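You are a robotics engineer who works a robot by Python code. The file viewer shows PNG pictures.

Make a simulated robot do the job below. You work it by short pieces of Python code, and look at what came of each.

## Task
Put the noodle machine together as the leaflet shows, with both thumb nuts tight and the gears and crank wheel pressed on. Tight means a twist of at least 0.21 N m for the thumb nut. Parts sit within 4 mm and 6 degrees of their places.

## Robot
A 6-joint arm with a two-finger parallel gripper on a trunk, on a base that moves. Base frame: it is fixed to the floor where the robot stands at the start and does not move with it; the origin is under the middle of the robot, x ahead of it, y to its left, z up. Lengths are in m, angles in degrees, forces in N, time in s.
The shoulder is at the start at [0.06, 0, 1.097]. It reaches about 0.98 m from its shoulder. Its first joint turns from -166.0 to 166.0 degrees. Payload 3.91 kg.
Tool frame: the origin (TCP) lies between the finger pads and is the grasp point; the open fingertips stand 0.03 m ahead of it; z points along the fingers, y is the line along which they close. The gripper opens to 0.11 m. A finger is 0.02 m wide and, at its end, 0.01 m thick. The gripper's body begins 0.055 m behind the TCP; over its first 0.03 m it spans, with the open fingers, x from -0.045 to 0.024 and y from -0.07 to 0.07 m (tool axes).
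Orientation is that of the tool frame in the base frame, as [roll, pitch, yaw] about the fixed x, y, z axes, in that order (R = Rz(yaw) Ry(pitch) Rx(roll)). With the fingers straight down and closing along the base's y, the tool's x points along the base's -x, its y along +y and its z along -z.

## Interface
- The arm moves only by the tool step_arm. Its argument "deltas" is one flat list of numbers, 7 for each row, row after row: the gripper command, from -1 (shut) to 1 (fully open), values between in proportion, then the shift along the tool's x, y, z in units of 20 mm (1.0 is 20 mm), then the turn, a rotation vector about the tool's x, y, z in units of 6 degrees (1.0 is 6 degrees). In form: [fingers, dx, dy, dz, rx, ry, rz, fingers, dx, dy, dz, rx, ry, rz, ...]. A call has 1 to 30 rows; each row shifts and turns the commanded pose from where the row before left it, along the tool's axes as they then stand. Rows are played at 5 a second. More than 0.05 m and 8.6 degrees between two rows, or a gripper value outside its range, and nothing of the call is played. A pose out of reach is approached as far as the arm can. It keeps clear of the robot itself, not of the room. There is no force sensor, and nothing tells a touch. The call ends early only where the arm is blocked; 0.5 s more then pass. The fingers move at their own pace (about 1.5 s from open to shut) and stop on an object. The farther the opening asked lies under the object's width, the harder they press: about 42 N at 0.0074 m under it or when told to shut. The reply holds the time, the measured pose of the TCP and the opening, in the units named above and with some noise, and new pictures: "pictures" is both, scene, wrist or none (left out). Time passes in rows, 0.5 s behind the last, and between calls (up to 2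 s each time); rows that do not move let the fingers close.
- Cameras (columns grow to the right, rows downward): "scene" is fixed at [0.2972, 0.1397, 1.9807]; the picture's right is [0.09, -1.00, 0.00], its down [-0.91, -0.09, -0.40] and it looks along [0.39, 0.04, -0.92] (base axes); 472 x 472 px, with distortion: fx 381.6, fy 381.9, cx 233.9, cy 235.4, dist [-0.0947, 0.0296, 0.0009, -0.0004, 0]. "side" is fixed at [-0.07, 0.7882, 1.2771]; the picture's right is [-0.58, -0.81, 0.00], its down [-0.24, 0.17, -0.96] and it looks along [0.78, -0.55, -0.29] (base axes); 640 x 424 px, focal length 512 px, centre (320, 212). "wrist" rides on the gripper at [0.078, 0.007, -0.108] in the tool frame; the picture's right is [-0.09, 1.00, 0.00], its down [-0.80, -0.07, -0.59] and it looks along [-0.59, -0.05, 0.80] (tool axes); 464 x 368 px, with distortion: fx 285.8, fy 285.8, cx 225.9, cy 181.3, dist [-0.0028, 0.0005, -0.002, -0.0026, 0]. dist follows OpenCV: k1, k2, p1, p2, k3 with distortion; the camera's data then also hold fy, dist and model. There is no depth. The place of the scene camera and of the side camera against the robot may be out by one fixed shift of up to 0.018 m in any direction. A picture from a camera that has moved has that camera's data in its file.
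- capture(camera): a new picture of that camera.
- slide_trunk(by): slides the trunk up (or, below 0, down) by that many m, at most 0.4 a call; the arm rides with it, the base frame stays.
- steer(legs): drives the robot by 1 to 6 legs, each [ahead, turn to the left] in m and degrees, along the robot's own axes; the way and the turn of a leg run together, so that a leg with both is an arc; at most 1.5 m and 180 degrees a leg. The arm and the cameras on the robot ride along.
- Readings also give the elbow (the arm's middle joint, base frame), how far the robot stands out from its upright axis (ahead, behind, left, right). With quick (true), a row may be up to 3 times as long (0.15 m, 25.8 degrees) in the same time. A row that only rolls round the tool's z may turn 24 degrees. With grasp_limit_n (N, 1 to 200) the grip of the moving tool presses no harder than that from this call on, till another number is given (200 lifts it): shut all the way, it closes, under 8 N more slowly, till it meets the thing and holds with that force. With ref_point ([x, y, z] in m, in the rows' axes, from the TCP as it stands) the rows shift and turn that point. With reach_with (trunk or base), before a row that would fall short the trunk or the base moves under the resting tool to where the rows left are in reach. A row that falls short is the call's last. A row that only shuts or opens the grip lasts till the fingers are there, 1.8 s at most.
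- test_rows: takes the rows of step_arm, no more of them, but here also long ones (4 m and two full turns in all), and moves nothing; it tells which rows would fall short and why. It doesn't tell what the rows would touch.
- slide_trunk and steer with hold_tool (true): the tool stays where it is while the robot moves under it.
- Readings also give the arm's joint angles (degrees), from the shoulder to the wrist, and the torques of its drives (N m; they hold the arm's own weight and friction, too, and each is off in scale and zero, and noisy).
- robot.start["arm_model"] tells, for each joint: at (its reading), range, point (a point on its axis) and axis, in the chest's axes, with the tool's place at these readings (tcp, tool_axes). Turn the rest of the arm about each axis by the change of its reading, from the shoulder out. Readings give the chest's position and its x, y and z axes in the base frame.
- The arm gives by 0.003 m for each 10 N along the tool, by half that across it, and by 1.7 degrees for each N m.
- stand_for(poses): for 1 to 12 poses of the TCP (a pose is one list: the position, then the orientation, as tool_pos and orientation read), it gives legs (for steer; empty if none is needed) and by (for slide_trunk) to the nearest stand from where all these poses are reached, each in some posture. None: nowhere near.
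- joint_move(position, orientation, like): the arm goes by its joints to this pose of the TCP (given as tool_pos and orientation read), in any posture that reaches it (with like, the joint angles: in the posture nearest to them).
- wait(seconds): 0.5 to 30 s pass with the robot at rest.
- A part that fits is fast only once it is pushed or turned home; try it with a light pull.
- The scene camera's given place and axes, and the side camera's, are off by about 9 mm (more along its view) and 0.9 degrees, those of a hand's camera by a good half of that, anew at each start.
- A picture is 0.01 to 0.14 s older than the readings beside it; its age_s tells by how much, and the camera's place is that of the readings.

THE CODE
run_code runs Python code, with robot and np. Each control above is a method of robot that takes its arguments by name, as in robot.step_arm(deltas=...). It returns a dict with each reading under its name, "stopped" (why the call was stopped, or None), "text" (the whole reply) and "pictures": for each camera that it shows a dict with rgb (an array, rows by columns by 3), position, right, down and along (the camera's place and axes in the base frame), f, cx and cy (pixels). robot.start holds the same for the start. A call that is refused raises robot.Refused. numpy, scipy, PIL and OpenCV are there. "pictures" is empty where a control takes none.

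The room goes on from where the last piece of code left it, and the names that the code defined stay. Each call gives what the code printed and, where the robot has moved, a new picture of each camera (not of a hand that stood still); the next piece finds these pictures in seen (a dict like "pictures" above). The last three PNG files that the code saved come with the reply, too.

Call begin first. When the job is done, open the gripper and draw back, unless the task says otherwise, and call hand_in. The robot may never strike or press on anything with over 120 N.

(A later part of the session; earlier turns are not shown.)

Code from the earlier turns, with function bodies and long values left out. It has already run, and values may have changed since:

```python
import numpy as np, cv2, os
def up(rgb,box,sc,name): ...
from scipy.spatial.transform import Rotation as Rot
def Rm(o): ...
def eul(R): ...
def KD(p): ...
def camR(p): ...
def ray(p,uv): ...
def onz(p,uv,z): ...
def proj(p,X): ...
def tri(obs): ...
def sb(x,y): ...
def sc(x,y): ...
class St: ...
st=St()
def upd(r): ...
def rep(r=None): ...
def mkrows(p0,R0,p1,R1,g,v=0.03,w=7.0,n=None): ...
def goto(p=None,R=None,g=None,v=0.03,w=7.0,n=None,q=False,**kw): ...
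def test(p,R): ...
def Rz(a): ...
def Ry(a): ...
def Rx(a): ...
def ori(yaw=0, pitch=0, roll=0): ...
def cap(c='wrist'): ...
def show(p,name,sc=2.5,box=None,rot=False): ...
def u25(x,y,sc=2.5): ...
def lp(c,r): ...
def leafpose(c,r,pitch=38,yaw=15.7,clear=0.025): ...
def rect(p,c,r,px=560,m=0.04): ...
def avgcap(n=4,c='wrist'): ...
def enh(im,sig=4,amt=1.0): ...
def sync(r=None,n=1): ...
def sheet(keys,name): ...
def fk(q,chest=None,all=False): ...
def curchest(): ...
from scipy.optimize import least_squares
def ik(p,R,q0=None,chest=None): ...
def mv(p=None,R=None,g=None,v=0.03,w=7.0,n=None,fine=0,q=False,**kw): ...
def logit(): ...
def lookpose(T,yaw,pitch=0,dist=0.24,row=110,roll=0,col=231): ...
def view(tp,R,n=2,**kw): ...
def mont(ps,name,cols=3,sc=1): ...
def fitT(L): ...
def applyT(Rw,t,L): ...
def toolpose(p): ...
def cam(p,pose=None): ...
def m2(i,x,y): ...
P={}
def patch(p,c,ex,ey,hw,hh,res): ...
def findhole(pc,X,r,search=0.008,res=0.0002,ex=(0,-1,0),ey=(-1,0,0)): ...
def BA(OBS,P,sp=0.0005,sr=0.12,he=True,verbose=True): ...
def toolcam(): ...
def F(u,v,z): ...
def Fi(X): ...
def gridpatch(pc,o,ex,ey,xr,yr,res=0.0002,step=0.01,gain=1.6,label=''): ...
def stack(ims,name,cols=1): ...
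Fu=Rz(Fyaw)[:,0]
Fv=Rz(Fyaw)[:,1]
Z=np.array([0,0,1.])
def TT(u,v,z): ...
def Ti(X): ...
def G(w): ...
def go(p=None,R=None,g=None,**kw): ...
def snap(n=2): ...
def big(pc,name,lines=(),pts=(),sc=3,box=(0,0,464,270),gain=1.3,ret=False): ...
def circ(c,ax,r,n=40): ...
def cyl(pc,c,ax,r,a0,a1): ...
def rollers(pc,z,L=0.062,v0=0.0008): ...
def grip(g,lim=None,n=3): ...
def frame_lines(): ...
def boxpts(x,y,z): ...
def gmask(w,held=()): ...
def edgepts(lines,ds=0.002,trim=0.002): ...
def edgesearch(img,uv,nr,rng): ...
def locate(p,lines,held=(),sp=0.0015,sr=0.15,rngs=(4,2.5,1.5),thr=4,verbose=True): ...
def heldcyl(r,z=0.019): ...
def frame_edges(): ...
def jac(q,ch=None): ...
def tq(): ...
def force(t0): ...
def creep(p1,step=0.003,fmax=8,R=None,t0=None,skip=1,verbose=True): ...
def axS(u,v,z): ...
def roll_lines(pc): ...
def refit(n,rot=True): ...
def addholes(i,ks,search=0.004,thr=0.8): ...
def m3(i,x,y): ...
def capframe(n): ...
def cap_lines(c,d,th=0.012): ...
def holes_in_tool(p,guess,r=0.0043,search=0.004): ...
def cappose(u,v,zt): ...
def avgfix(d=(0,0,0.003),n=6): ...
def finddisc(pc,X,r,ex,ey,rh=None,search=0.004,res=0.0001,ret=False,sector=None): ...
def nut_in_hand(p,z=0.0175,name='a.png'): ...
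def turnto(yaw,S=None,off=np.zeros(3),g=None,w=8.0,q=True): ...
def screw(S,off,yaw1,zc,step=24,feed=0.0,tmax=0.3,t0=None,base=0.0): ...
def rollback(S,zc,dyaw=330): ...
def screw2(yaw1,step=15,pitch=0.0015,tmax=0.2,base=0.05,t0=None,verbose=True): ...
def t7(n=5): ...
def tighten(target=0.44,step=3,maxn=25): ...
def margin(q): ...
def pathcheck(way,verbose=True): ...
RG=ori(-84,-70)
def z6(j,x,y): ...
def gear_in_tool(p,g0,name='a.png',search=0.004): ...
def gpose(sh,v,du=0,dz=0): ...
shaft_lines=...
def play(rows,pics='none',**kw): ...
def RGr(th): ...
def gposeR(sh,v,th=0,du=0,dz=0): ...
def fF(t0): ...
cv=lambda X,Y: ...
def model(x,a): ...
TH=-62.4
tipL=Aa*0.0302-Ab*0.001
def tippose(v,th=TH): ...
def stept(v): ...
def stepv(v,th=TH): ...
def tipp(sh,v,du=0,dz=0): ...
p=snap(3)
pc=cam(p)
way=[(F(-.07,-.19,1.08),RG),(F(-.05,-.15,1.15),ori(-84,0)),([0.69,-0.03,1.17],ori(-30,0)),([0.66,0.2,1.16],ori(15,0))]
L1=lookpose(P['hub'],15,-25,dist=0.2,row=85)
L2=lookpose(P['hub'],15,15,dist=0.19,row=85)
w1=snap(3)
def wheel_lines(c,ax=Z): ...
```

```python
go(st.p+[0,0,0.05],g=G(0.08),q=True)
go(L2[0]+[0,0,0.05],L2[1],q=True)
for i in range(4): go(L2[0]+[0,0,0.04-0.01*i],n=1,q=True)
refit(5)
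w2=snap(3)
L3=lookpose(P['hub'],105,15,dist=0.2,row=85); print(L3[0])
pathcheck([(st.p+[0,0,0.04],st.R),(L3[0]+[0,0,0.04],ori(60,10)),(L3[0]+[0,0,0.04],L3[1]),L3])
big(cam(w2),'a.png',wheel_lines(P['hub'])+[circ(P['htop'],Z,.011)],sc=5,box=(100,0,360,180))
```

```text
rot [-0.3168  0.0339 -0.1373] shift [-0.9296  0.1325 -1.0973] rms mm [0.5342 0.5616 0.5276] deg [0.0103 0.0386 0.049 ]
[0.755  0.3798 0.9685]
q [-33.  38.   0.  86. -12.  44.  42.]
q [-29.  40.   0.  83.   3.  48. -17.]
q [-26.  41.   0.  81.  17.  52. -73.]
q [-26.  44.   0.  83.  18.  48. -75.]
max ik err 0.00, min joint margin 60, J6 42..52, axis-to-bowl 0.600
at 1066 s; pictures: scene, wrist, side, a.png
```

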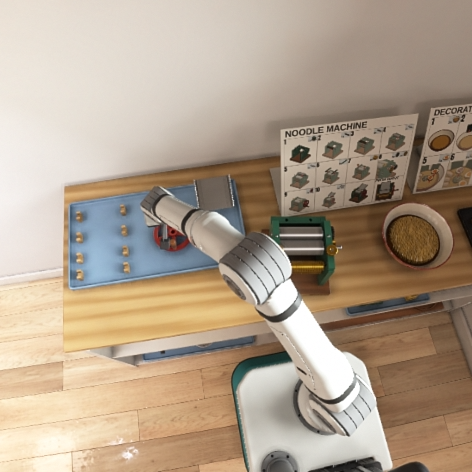

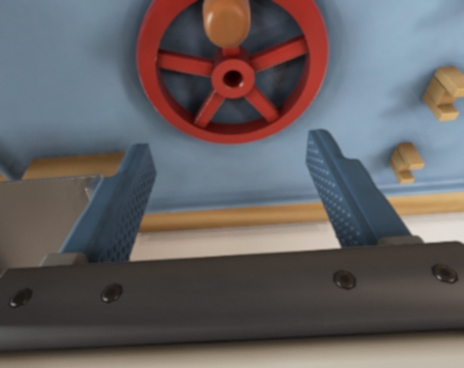

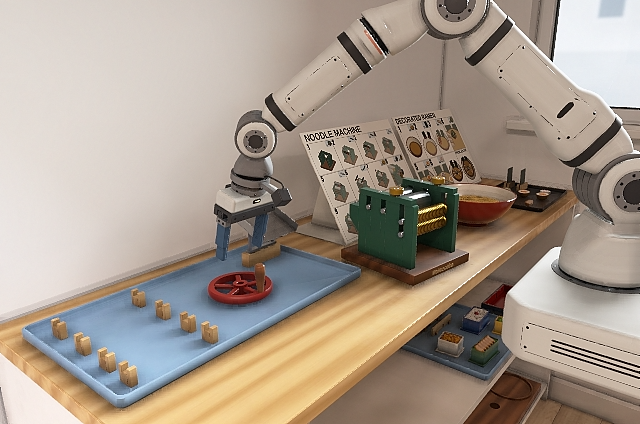

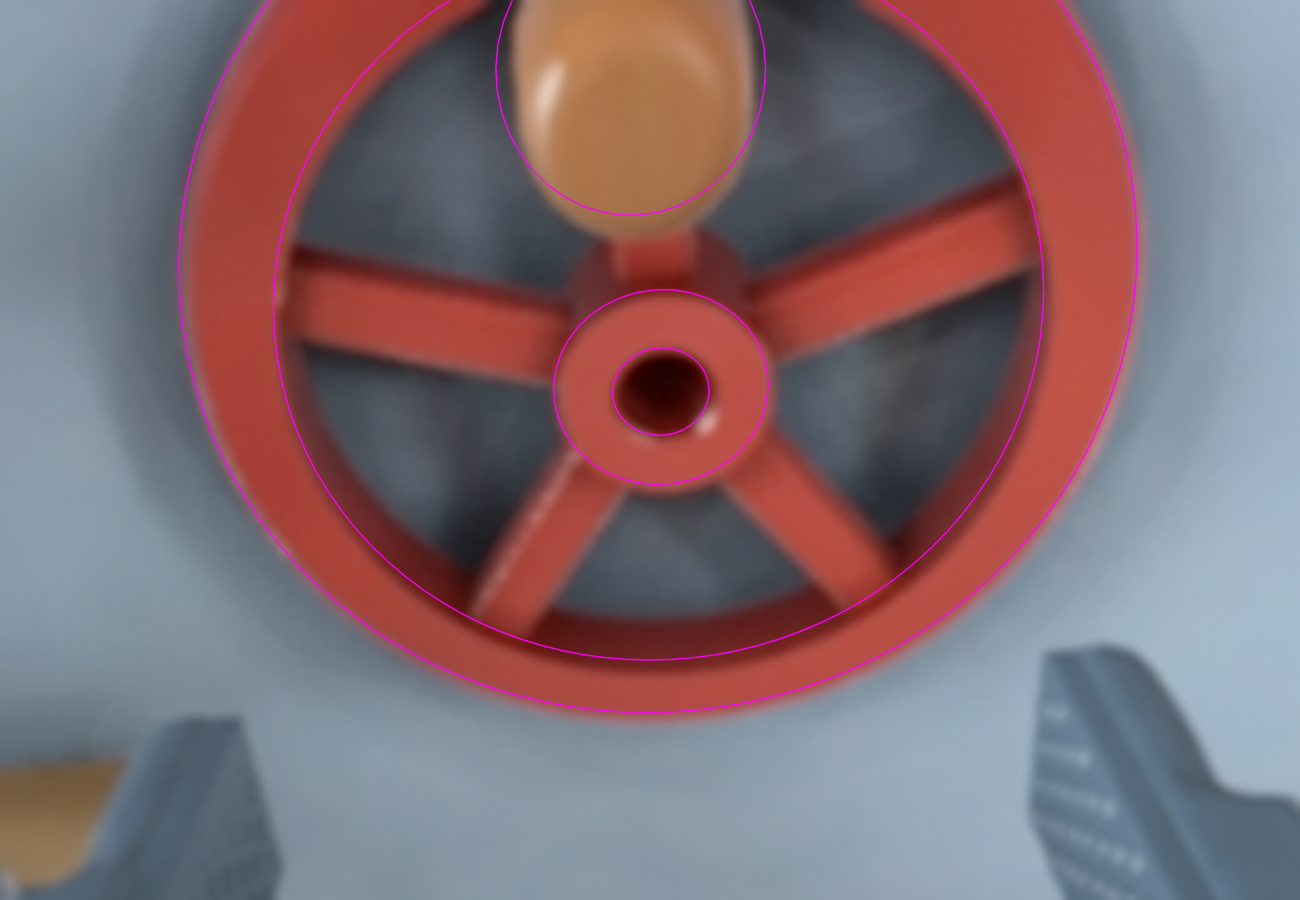

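```python
WD=np.array([np.cos(np.radians(15.1)),np.sin(np.radians(15.1)),0])
RW=ori(-74.9); print('tool y',RW[:,1],WD)
RM=np.c_[-Fu,Z,Fv]; print(np.linalg.det(RM), np.round(Rot.from_matrix(ori(6).T@RM).as_rotvec(degrees=True),1))
gp=P['hub']+WD*0.0555; gp[2]=0.890
def mnt(v): return F(-.0879,v,.9868+.0555)
pathcheck([(gp+[0,0,0.13],ori(-20)),(gp+[0,0,0.13],RW),(gp,RW),(gp+[0,0,0.15],RW),([0.70,0.33,1.16],ori(-40)),([0.68,0.12,1.19],ori(6)),(F(-.09,-.13,1.19),ori(6)),(F(-.09,-.17,1.19),ori(6)@Rx(-45)),(F(-.088,-.19,1.16),RM),(mnt(-.17),RM),(mnt(-.125),RM)])
go(st.p+[0,0,0.06],q=True)
go(gp+[0,0,0.14],ori(-20),g=G(0.026),q=True); go(gp+[0,0,0.14],RW,q=True)
for h_ in(0.12,0.10,0.09,0.08,0.07): go(gp+[0,0,h_],RW,q=True)
refit(5)
w3=snap(3)
big(cam(w3),'a.png',wheel_lines(P['hub'])+[circ(P['htop'],Z,.011)],sc=4,box=(0,0,330,220))
```

```text
tool y [0.9655 0.2605 0.    ] [0.9655 0.2605 0.    ]
0.9999999999999997 [-90.  -0.   0.]
q [-28.  52.   0.  58.   0.  71.  64.]
q [-28.  52.   0.  58.   0.  71. 119.]
q [-28.  60.   0.  62.   0.  58. 119.]
q [-28.  51.   0.  56.   0.  73. 119.]
q [-30.  26.   0.  81.   0.  73.  86.]
q [-13.   5.   0. 106.   0.  69.  23.]
q [ 22.   1.   0. 110.   0.  69. -12.]
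q [ 44.  14.   0. 104.  36.  91. -43.]
q [ 51.  33.   0. 105.  57. 115. -55.]
q [ 50.  45.   0. 107.  54. 107. -68.]
q [ 45.  43.   0. 112.  57. 104. -69.]
max ik err 4.91, min joint margin 0, J6 46..115, axis-to-bowl 0.102
rot [-0.0394 -0.1853  0.1002] shift [-0.3204  0.0133  0.78  ] rms mm [0.6092 1.031  0.5492] deg [0.0128 0.0473 0.0001]
at 1074 s; pictures: scene, wrist, side, a.png
```

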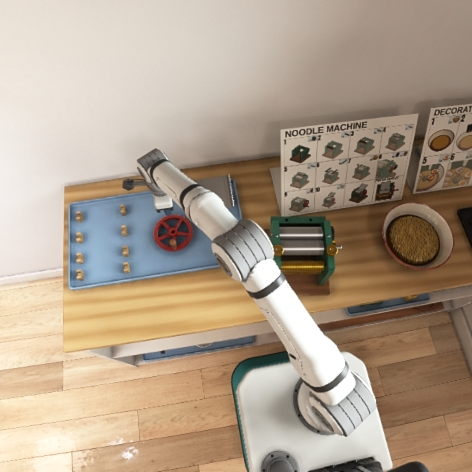

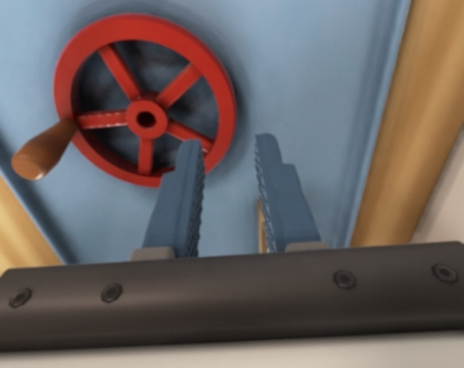

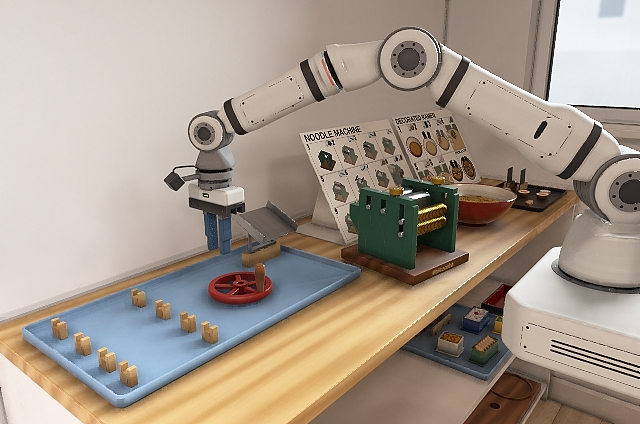

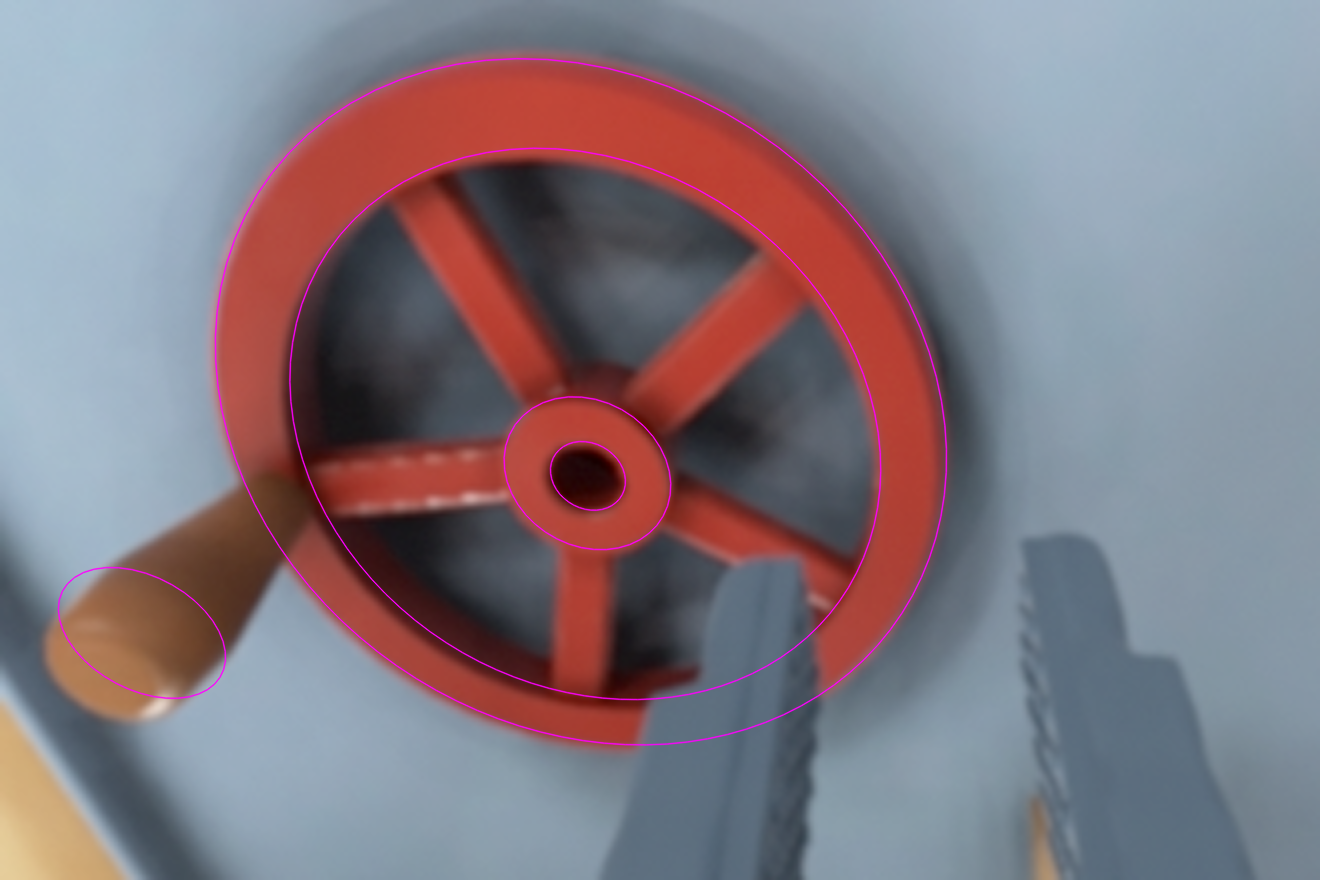

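```python
def wheel_edges(pc,c,Rw,S):
    """c hub top centre, Rw columns (e1,e2,axis up), S=(ro,ri,dtop,dbot,rh). returns list of (kind,angle) samples"""
    ro,ri,dt,db,rh=S; an=np.radians(np.arange(0,360,3.0)); N=np.cos(an)[:,None]*Rw[:,0]+np.sin(an)[:,None]*Rw[:,1]
    out=[]
    for a,n in zip(an,N):
        fo=n@(pc['position']-(c+ro*n))/np.linalg.norm(pc['position']-(c+ro*n)); fi=n@(pc['position']-(c+ri*n))/np.linalg.norm(pc['position']-(c+ri*n))
        spoke=abs((np.degrees(a)-180+36)%72-36)
        hand=abs((np.degrees(a))%360-180)<28
        if not hand:
            out.append((0 if fo<0 else 1,a))
            if spoke>13:
                out.append((2,a))
                if fi<-0.25: out.append((3,a))
        fh=n@(pc['position']-c)/np.linalg.norm(pc['position']-c)
        if spoke>24 and fh<0.1: out.append((4,a))
    return out
def wheel_pts(sm,c,Rw,S,da=0):
    ro,ri,dt,db,rh=S; k=np.array([s[0] for s in sm]); a=np.array([s[1] for s in sm])+da
    r=np.array([ro,ro,ri,ri,rh])[k]; d=np.array([dt,db,dt,db,0])[k]
    return c+r[:,None]*(np.cos(a)[:,None]*Rw[:,0]+np.sin(a)[:,None]*Rw[:,1])-d[:,None]*Rw[:,2]
def wheel_obs(pc,c,Rw,S,rng):
    sm=wheel_edges(pc,c,Rw,S); uv=proj(pc,wheel_pts(sm,c,Rw,S)); t=proj(pc,wheel_pts(sm,c,Rw,S,0.002))-uv; t/=np.linalg.norm(t,axis=1)[:,None]; nr=np.c_[-t[:,1],t[:,0]]
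    img=np.asarray(pc['rgb'],np.float32); rd=np.clip(img[...,0]-0.5*(img[...,1]+img[...,2]),-10,255); img=np.dstack([rd,rd,rd])
    d,g=edgesearch(img,uv,nr,rng); k=(g>8)&(uv[:,0]>4)&(uv[:,0]<459)&(uv[:,1]>4)&(uv[:,1]<245)
    return [s for s,kk in zip(sm,k) if kk],(uv+d[:,None]*nr)[k],nr[k]
RWh=np.c_[WD,np.cross(Z,WD),Z]
x=np.r_[P['hub'],.0615,.05,.002,.016,.014]; pcs=[cam(w) for w in(w1,w2,w3)]
for rng in(4,2.5,2):
    ob=[wheel_obs(pc,x[:3],RWh,x[3:],rng) for pc in pcs]
    f=lambda y: np.concatenate([((proj(pc,wheel_pts(o[0],y[:3],RWh,y[3:]))-o[1])*o[2]).sum(1) for pc,o in zip(pcs,ob)])
    o_=least_squares(f,x,x_scale=0.001,loss='cauchy',f_scale=0.5); x=o_.x; print(np.round(x*1e3,1),np.median(abs(o_.fun)).round(2),len(o_.fun))
WS=x[3:].copy(); WC=x[:3].copy()
def wl(c,ax,S=None):
    ro,ri,dt,db,rh=WS if S is None else S
    return [circ(c,ax,.0063),circ(c,ax,rh),circ(c-ax*dt,ax,ro,90),circ(c-ax*dt,ax,ri,90),(circ(c-ax*db,ax,ro,90),(0,255,255)),(circ(c-ax*db,ax,ri,90),(0,255,255))]
stack([big(pcs[1],None,wl(WC,Z),sc=4,box=(125,0,345,200),ret=True),big(pcs[2],None,wl(WC,Z),sc=4,box=(30,0,250,200),ret=True)],'a.png',2)
```

```text
[749.6 386.9 881.   60.4  49.4   3.4  16.2  13.8] 0.45 578
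[749.6 386.9 881.   60.4  49.4   3.3  16.1  13.8] 0.43 590
[749.6 386.9 881.   60.4  49.4   3.3  16.2  13.8] 0.44 588
at 1074 s; pictures: a.png
```

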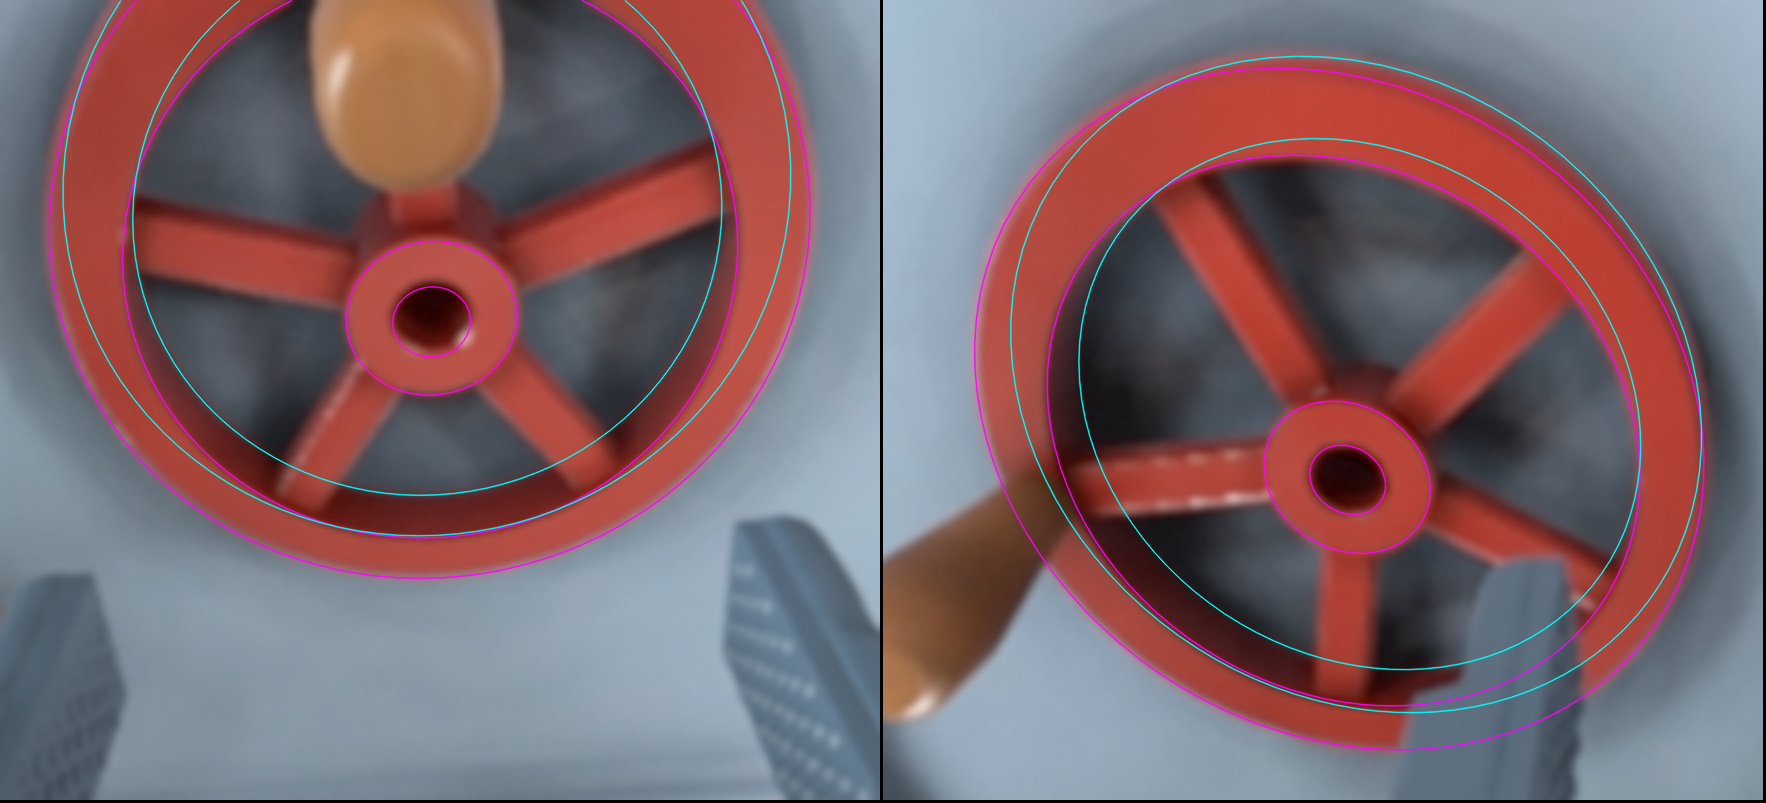

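```python
def wheel_fit(pc,c,Rw,rngs=(4,2.5,2),free=True):
    c=np.array(c,float)
    for rng in rngs:
        o=wheel_obs(pc,c,Rw,WS,rng)
        RR=lambda y: Rw@Rot.from_rotvec([y[3],y[4],0]).as_matrix()
        f=lambda y: ((proj(pc,wheel_pts(o[0],c+y[:3],RR(y),WS))-o[1])*o[2]).sum(1)
        o_=least_squares(f,np.zeros(5),x_scale=[.001]*3+[.02]*2,loss='cauchy',f_scale=0.4); c=c+o_.x[:3]; Rw=RR(o_.x)
    return c,Rw,float(np.median(abs(o_.fun))),len(o_.fun)
for pc in pcs:
    c,Rw_,e,n=wheel_fit(pc,WC,RWh); print(np.round(c*1e3,1),np.round(np.degrees(Rw_[:2,2]),2),round(e,2),n)
gp=WC+WD*0.055; gp[2]=0.8915
for h_ in(0.05,0.04,0.03): go(gp+[0,0,h_],RW,q=True)
w4=snap(2); c,Rw_,e,n=wheel_fit(cam(w4),WC,RWh); print(np.round(c*1e3,1),np.round(np.degrees(Rw_[:2,2]),2),round(e,2),n)
ok=creep(gp,step=0.004,fmax=6); print(ok)
w5=snap(3); tcw=lambda p: dict(toolcam(),rgb=p['rgb'])
cT0=RW.T@(WC-gp); RT0=RW.T@RWh
c,Rw_,e,n=wheel_fit(tcw(w5),cT0,RT0); print('exp',np.round(cT0*1e3,1),'got',np.round(c*1e3,1),np.round(np.degrees(Rw_[:2,2]),2),round(e,2),n)
big(tcw(w5),'a.png',wl(c,Rw_[:,2]),sc=4,box=(0,30,330,270))
```

```text
[750.8 386.6 881.3] [-0.05 -0.16] 0.12 210
[749.4 387.1 881.2] [0.45 0.18] 0.24 211
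[749.5 386.8 881.7] [-0.12 -0.73] 0.21 178
[750.1 387.2 881.8] [ 0.22 -0.54] 0.21 171
cmd [ 61.8 388.2 917.7] meas-cmd [ 1.5 -0.5 -0. ] F [0. 0. 0.] M [0. 0. 0.] w 0.0263
cmd [ 61.8 388.2 914. ] meas-cmd [-0.8  0.9 -0.6] F [-1.4 -0.6  0.5] M [ 0.11 -0.27  0.01] w 0.0263
cmd [ 61.8 388.2 910.2] meas-cmd [ 1.7 -0.1 -0.4] F [-0.3 -0.4  0.6] M [ 0.09 -0.    0.05] w 0.0263
cmd [ 61.8 388.2 906.5] meas-cmd [ 2.1  0.  -0.4] F [-1.1 -0.3  0.4] M [ 0.06 -0.16  0.  ] w 0.0263
cmd [ 61.8 388.2 902.7] meas-cmd [ 0.7 -0.8 -0.2] F [-0.   0.2  0.1] M [0.07 0.02 0.06] w 0.0263
cmd [ 61.8 388.2 899. ] meas-cmd [ 0.6  0.5 -1.5] F [-1.5 -1.1  0.7] M [ 0.21 -0.21  0.01] w 0.0263
cmd [ 61.8 388.2 895.2] meas-cmd [ 1.1 -0.5 -2. ] F [-0.  -0.1  0.4] M [0.1  0.03 0.02] w 0.0263
cmd [ 61.8 388.2 891.5] meas-cmd [0.4 0.  0.3] F [ 0.  -0.1  0.2] M [-0.01  0.09  0.03] w 0.0263
True
exp [  0.  -55.   10.5] got [ -0.  -54.7  10.5] [-0.1   0.02] 0.24 144
at 1081 s; pictures: scene, wrist, side, a.png
```

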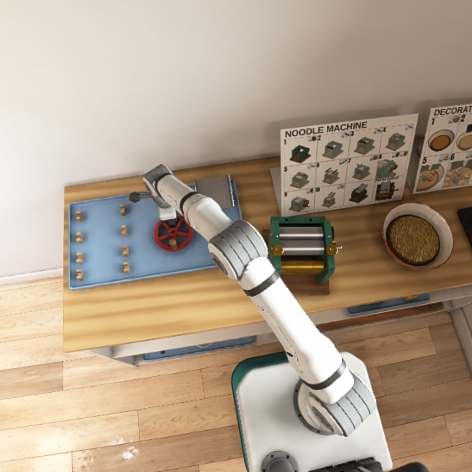

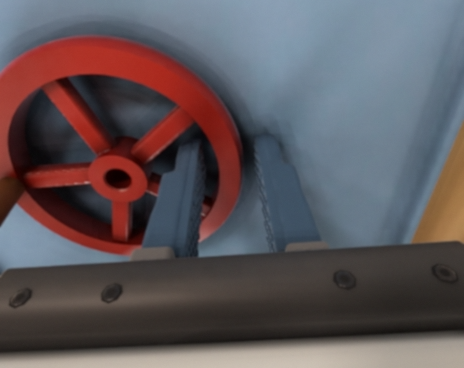

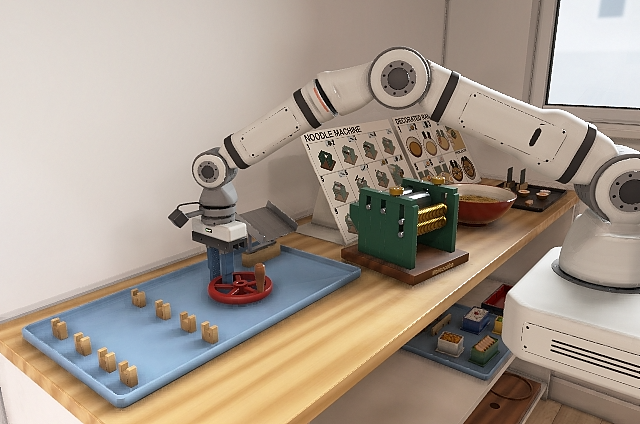

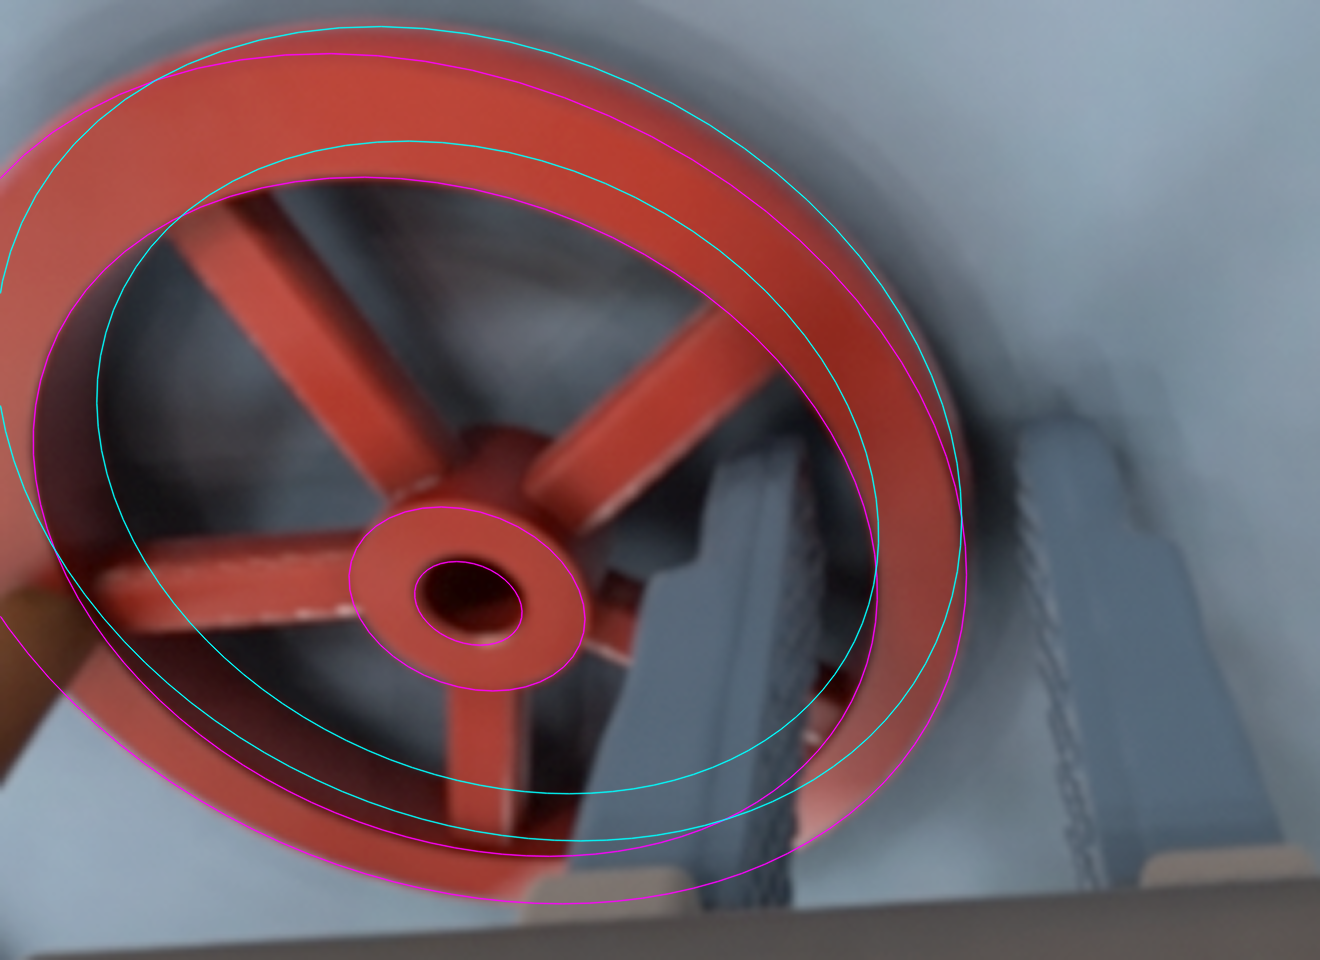

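```python
grip(-1,lim=12,n=5); grip(-1,lim=200,n=3)
def wt(p,c0=None,R0=None,rngs=(4,2.5,2)):
    c,Rw_,e,n=wheel_fit(tcw(p),cT0 if c0 is None else c0,RT0 if R0 is None else R0,rngs); print('hub in tool',np.round(c*1e3,1),'tilt',np.round(np.degrees(Rw_[:2,2]),2),round(e,2),n,'w',st.last['width']); return c,Rw_
c,Rw_=wt(snap(2))
t0=tq()
for dz in(0.002,0.003,0.005,0.01):
    go(st.p+[0,0,dz],n=2,q=True); p=snap(2); c,Rw_=wt(p,c,Rw_,(6,4,2.5,2)); print(np.round(force(t0)[:3],1))
big(tcw(p),'a.png',wl(c,Rw_[:,2]),sc=4,box=(0,20,330,270))
```

```text
t 1083.0 pos [0.8032, 0.4014, 0.8921] ori [180.0, -0.2, 105.2] w 0.0139 err mm [0.5 0.2 0.6] deg [0.2 0.1 0.1] stop None
t 1083.9 pos [0.8033, 0.4014, 0.8919] ori [-180.0, -0.2, 105.5] w 0.0138 err mm [0.6 0.2 0.4] deg [0.2 0.1 0.4] stop None
hub in tool [  0.2 -55.6  10.4] tilt [-0.08 -0.18] 0.31 143 w 0.0138
hub in tool [  0.2 -55.6  10.4] tilt [-0.07 -0.32] 0.32 144 w 0.0138
[-2.  -2.1  5.2]
hub in tool [  0.2 -55.6  10.6] tilt [-0.09 -0.41] 0.27 146 w 0.0138
[-2.5 -2.8  5.6]
hub in tool [  0.4 -55.4  10.4] tilt [-0.11 -0.47] 0.35 149 w 0.0138
[-2.  -2.   5.7]
hub in tool [  0.5 -55.3  10.3] tilt [-0.05 -0.35] 0.38 152 w 0.0138
[-1.9 -1.3  5.8]
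at 1088 s; pictures: scene, wrist, side, a.png
```

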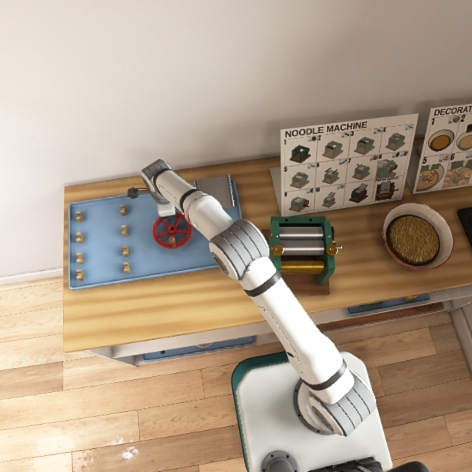

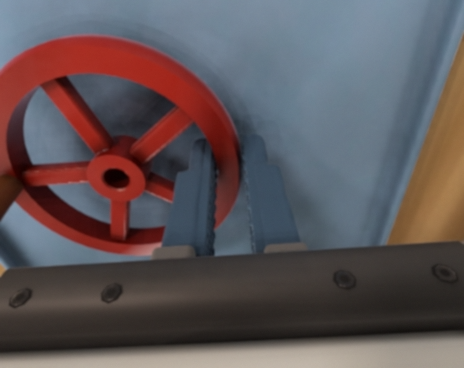

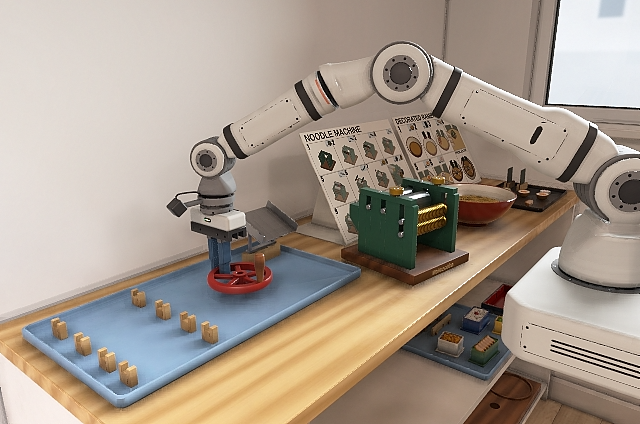

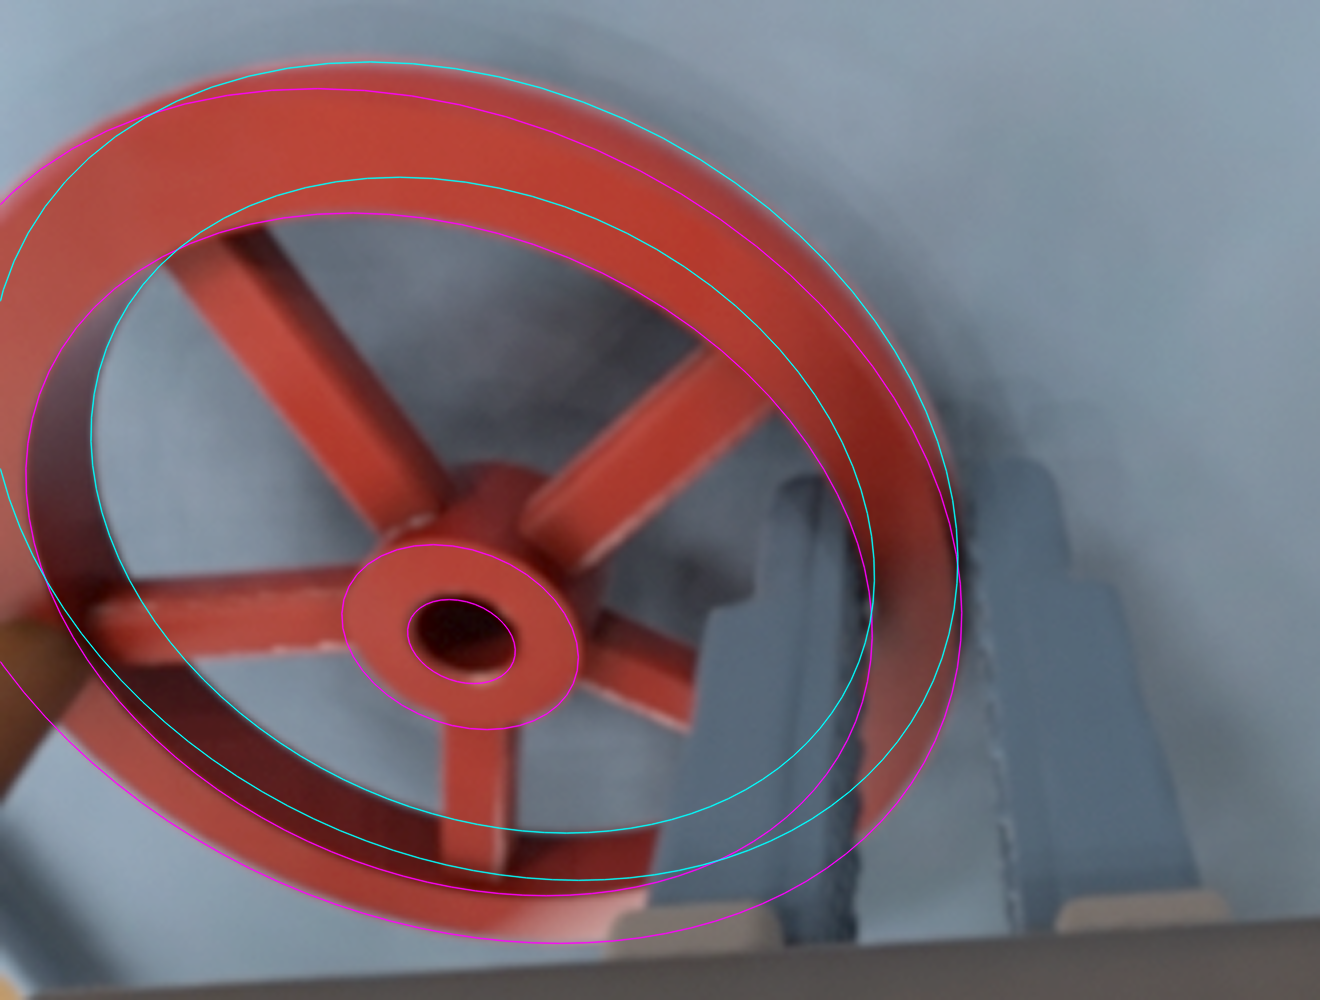

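```python
cH,RH=c.copy(),Rw_.copy()
HL=0.022
def wpose(v,du=0,dz=0,R=None):
    """v = inner face of hub"""
    R=RM if R is None else R
    return F(-.0879+du,v,.9868+dz)-R@(cH-RH[:,2]*HL)
way=[(st.p+[0,0,0.14],RW),([0.70,0.33,1.16],ori(-40)),([0.68,0.12,1.19],ori(6)),(F(-.09,-.13,1.19),ori(6)),(F(-.09,-.17,1.17),ori(6)@Rx(-45)),(F(-.088,-.18,1.12),ori(6)@Rx(-70)),(F(-.088,-.18,1.07),ori(6)@Rx(-87)),(wpose(-.145),RM)]
ok=pathcheck(way+[(wpose(-.09),RM)])
if ok:
    for i,(p_,R_) in enumerate(way[:5]):
        go(p_,R_,v=0.02,w=5,q=True)
        if i in(0,3): c,Rw_=wt(snap(1),c,Rw_)
    c,Rw_=wt(snap(2),c,Rw_)
```

```text
q [-28.  50.   0.  55.   0.  74. 119.]
q [-31.  26.   0.  81.   0.  73.  87.]
q [-13.   5.   0. 106.   0.  70.  23.]
q [ 22.   1.   0. 110.   0.  69. -12.]
q [ 44.  15.   0. 105.  36.  89. -45.]
q [ 49.  29.   0. 106.  48. 100. -56.]
q [ 50.  41.   0. 106.  53. 108. -64.]
q [ 50.  45.   0. 106.  53. 108. -67.]
q [ 45.  43.   0. 113.  57. 104. -69.]
max ik err 0.00, min joint margin 7, J6 63..108, axis-to-bowl 0.101
hub in tool [  0.6 -55.1  10.1] tilt [-0.21 -0.63] 0.32 144 w 0.0138
hub in tool [  0.7 -55.5  10.6] tilt [ 0.23 -0.86] 0.53 145 w 0.0138
hub in tool [  1.1 -55.5  10.3] tilt [ 0.76 -1.37] 0.43 134 w 0.014
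at 1101 s; pictures: scene, wrist, side
```

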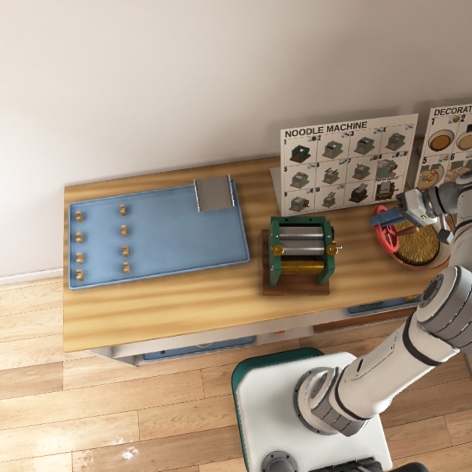

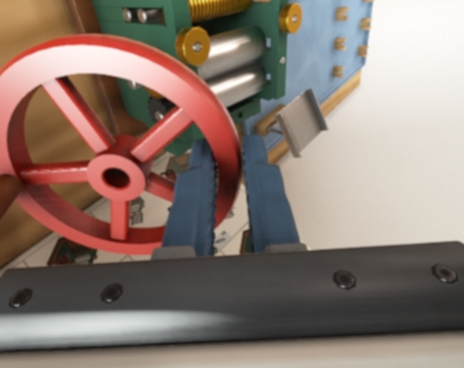

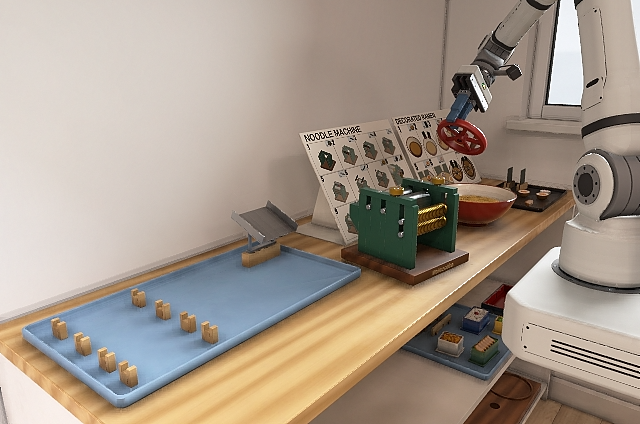

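```python
for p_,R_ in way[5:]: go(p_,R_,v=0.02,w=5,q=True)
for v in(-.142,-.139,-.136,-.133,-.13): go(wpose(v),RM,q=True)
refit(6)
go(wpose(-.13),RM)
p=snap(3); c,Rw_=wt(p,cH,RH); pc=cam(p)
tp,tR=toolpose(p); cw=tp+tR@cH; ax=tR@RH[:,2]
big(pc,'a.png',shaft_lines(pc)+wl(cw,ax)+[(circ(cw-ax*HL,ax,.0063),(255,255,0)),(circ(cw-ax*HL,ax,.0138),(255,255,0))],sc=4,box=(0,20,330,270),gain=1.5)
```

```text
rot [0.0513 0.2904 0.0988] shift [ 1.7199  0.3336 -2.2827] rms mm [0.5479 0.6145 0.7566] deg [0.038  0.0365 0.0002]
t 1107.7 pos [0.7112, -0.163, 1.0429] ori [90.0, -0.2, -173.9] w 0.0136 err mm [-0.6 -1.2  0.9] deg [-0.   0.2  0.1] stop None
hub in tool [  0.5 -55.4  10.7] tilt [-0.73 -0.67] 0.49 127 w 0.0136
at 1108 s; pictures: scene, wrist, side, a.png
```

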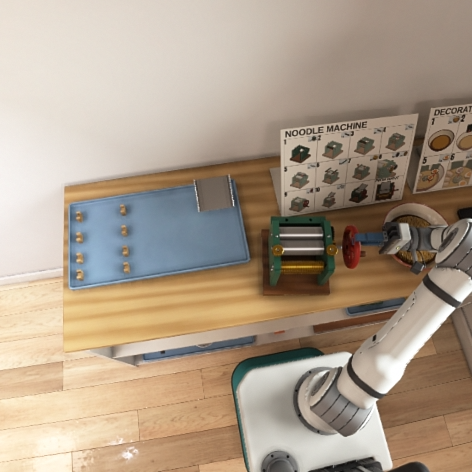

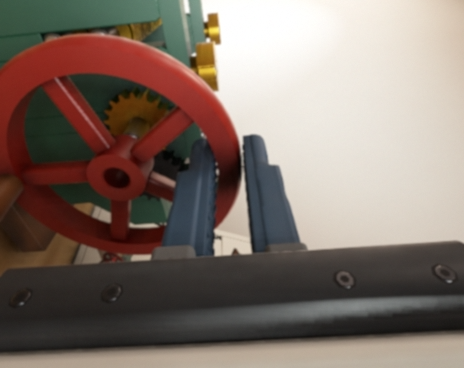

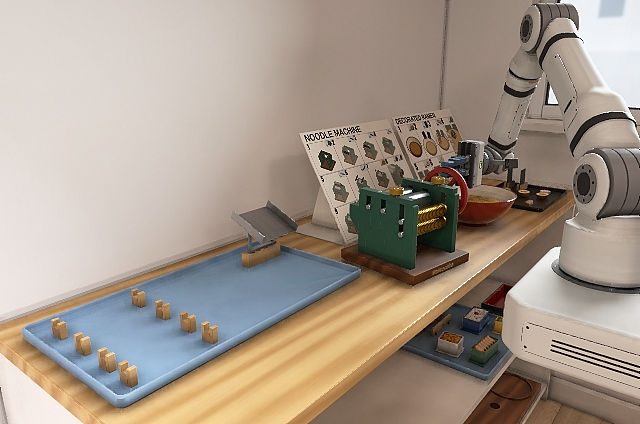

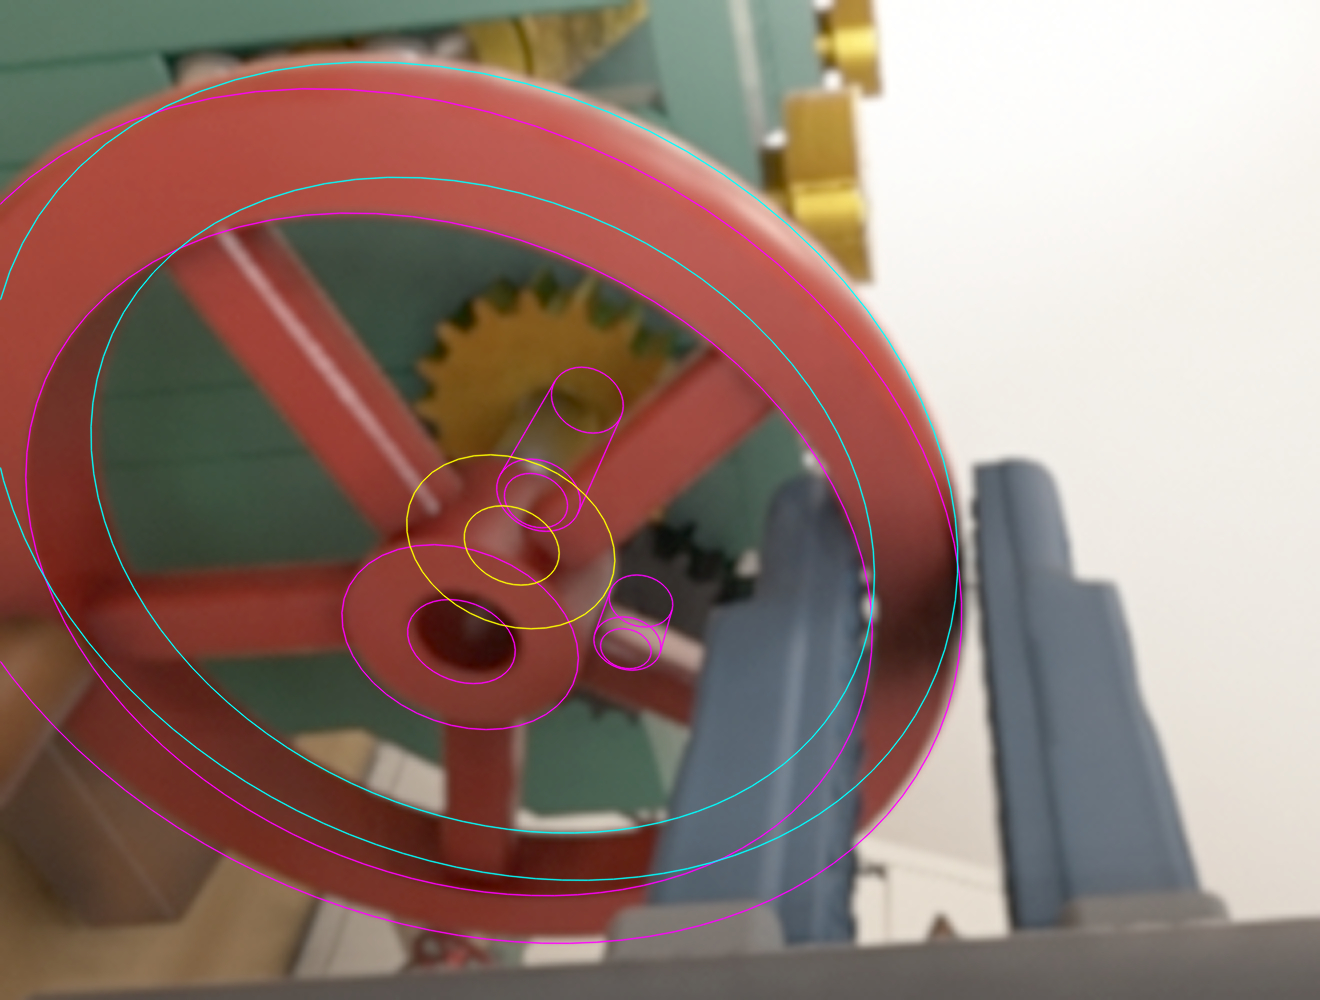

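```python
ims=[];ws=[]
for du,v in((0.016,-.13),(0.010,-.14)):
    go(wpose(v,du),RM,q=True); p=snap(4); pc=cam(p); ws.append(p)
    ims.append(gridpatch(pc,P['long'],Fu,Z,(-.015,.015),(.015,-.015),res=0.00006,step=0.005,gain=2.0))
    ims.append(big(pc,None,shaft_lines(pc),sc=7,box=(100,70,172,142),gain=2,ret=True))
stack(ims,'a.png',2)
```

```text
at 1109 s; pictures: scene, wrist, side, a.png
```

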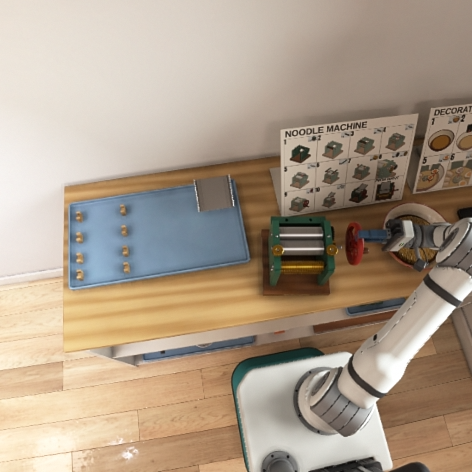

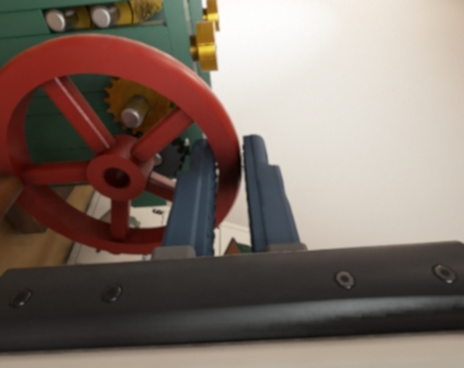

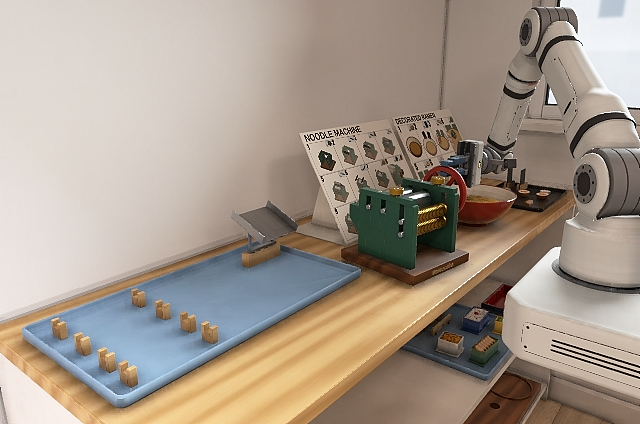

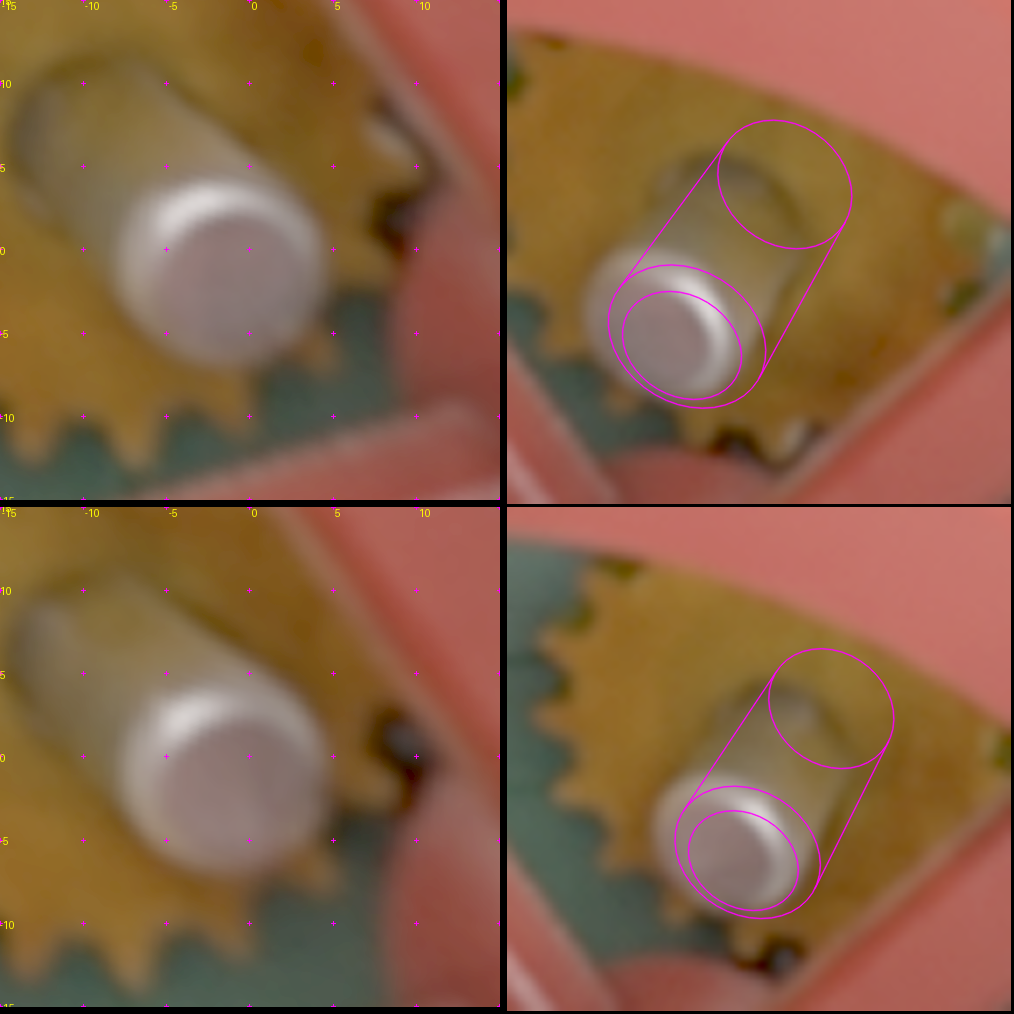

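```python
DU,DZ=-0.001,-0.0021
go(wpose(-.13,DU,DZ),RM,q=True); go(wpose(-.126,DU,DZ),RM,q=True)
ok=creep(wpose(-.104,DU,DZ),step=0.002,fmax=5); print(ok)
p=snap(3); c,Rw_=wt(p,cH,RH); pc=cam(p)
big(pc,'a.png',shaft_lines(pc),sc=4,box=(0,20,330,270),gain=1.6)
```

```text
cmd [ -88.4 -156.3 1039.9] meas-cmd [0.9 1.3 1.6] F [0. 0. 0.] M [0. 0. 0.] w 0.0136
cmd [ -88.4 -154.3 1039.9] meas-cmd [-0.7 -0.2  0.1] F [ 0.9 -0.2  1.3] M [-0.17  0.07  0.14] w 0.0136
cmd [ -88.4 -152.3 1039.9] meas-cmd [ 0.2 -1.5  0.8] F [0.9 0.4 0.9] M [-0.1   0.04 -0.03] w 0.0136
cmd [ -88.4 -150.3 1039.9] meas-cmd [ 0.3 -0.2 -0.8] F [0.9 0.8 0.8] M [-0.08  0.04  0.07] w 0.0136
cmd [ -88.4 -148.3 1039.9] meas-cmd [-0.1 -0.2  1.1] F [ 2.6 -0.5 -0.6] M [0.24 0.1  0.3 ] w 0.0136
cmd [ -88.4 -146.3 1039.9] meas-cmd [-0.9  1.   0.5] F [0.7 0.5 0.7] M [-0.06  0.04  0.01] w 0.0136
cmd [ -88.4 -144.3 1039.9] meas-cmd [-0.4  0.  -0.1] F [ 2.3 -0.4  0.2] M [0.02 0.01 0.23] w 0.0136
cmd [ -88.4 -142.3 1039.9] meas-cmd [ 0.3 -0.1 -0.5] F [ 2.   0.5 -0.3] M [ 0.08 -0.04  0.1 ] w 0.0136
cmd [ -88.4 -140.3 1039.9] meas-cmd [0.1 0.3 1.1] F [1.4 0.4 1.1] M [ 0.03  0.06 -0.  ] w 0.0136
cmd [ -88.4 -138.3 1039.9] meas-cmd [ 1.1 -1.1 -0.2] F [ 2.  -0.1  0.3] M [0.07 0.02 0.12] w 0.0136
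cmd [ -88.4 -136.3 1039.9] meas-cmd [-0.8 -0.9  0.8] F [1.8 0.4 0.1] M [0.08 0.06 0.16] w 0.0136
True
hub in tool [  0.6 -55.3  10.1] tilt [-0.4  -0.99] 0.4 141 w 0.0136
at 1116 s; pictures: scene, wrist, side, a.png
```

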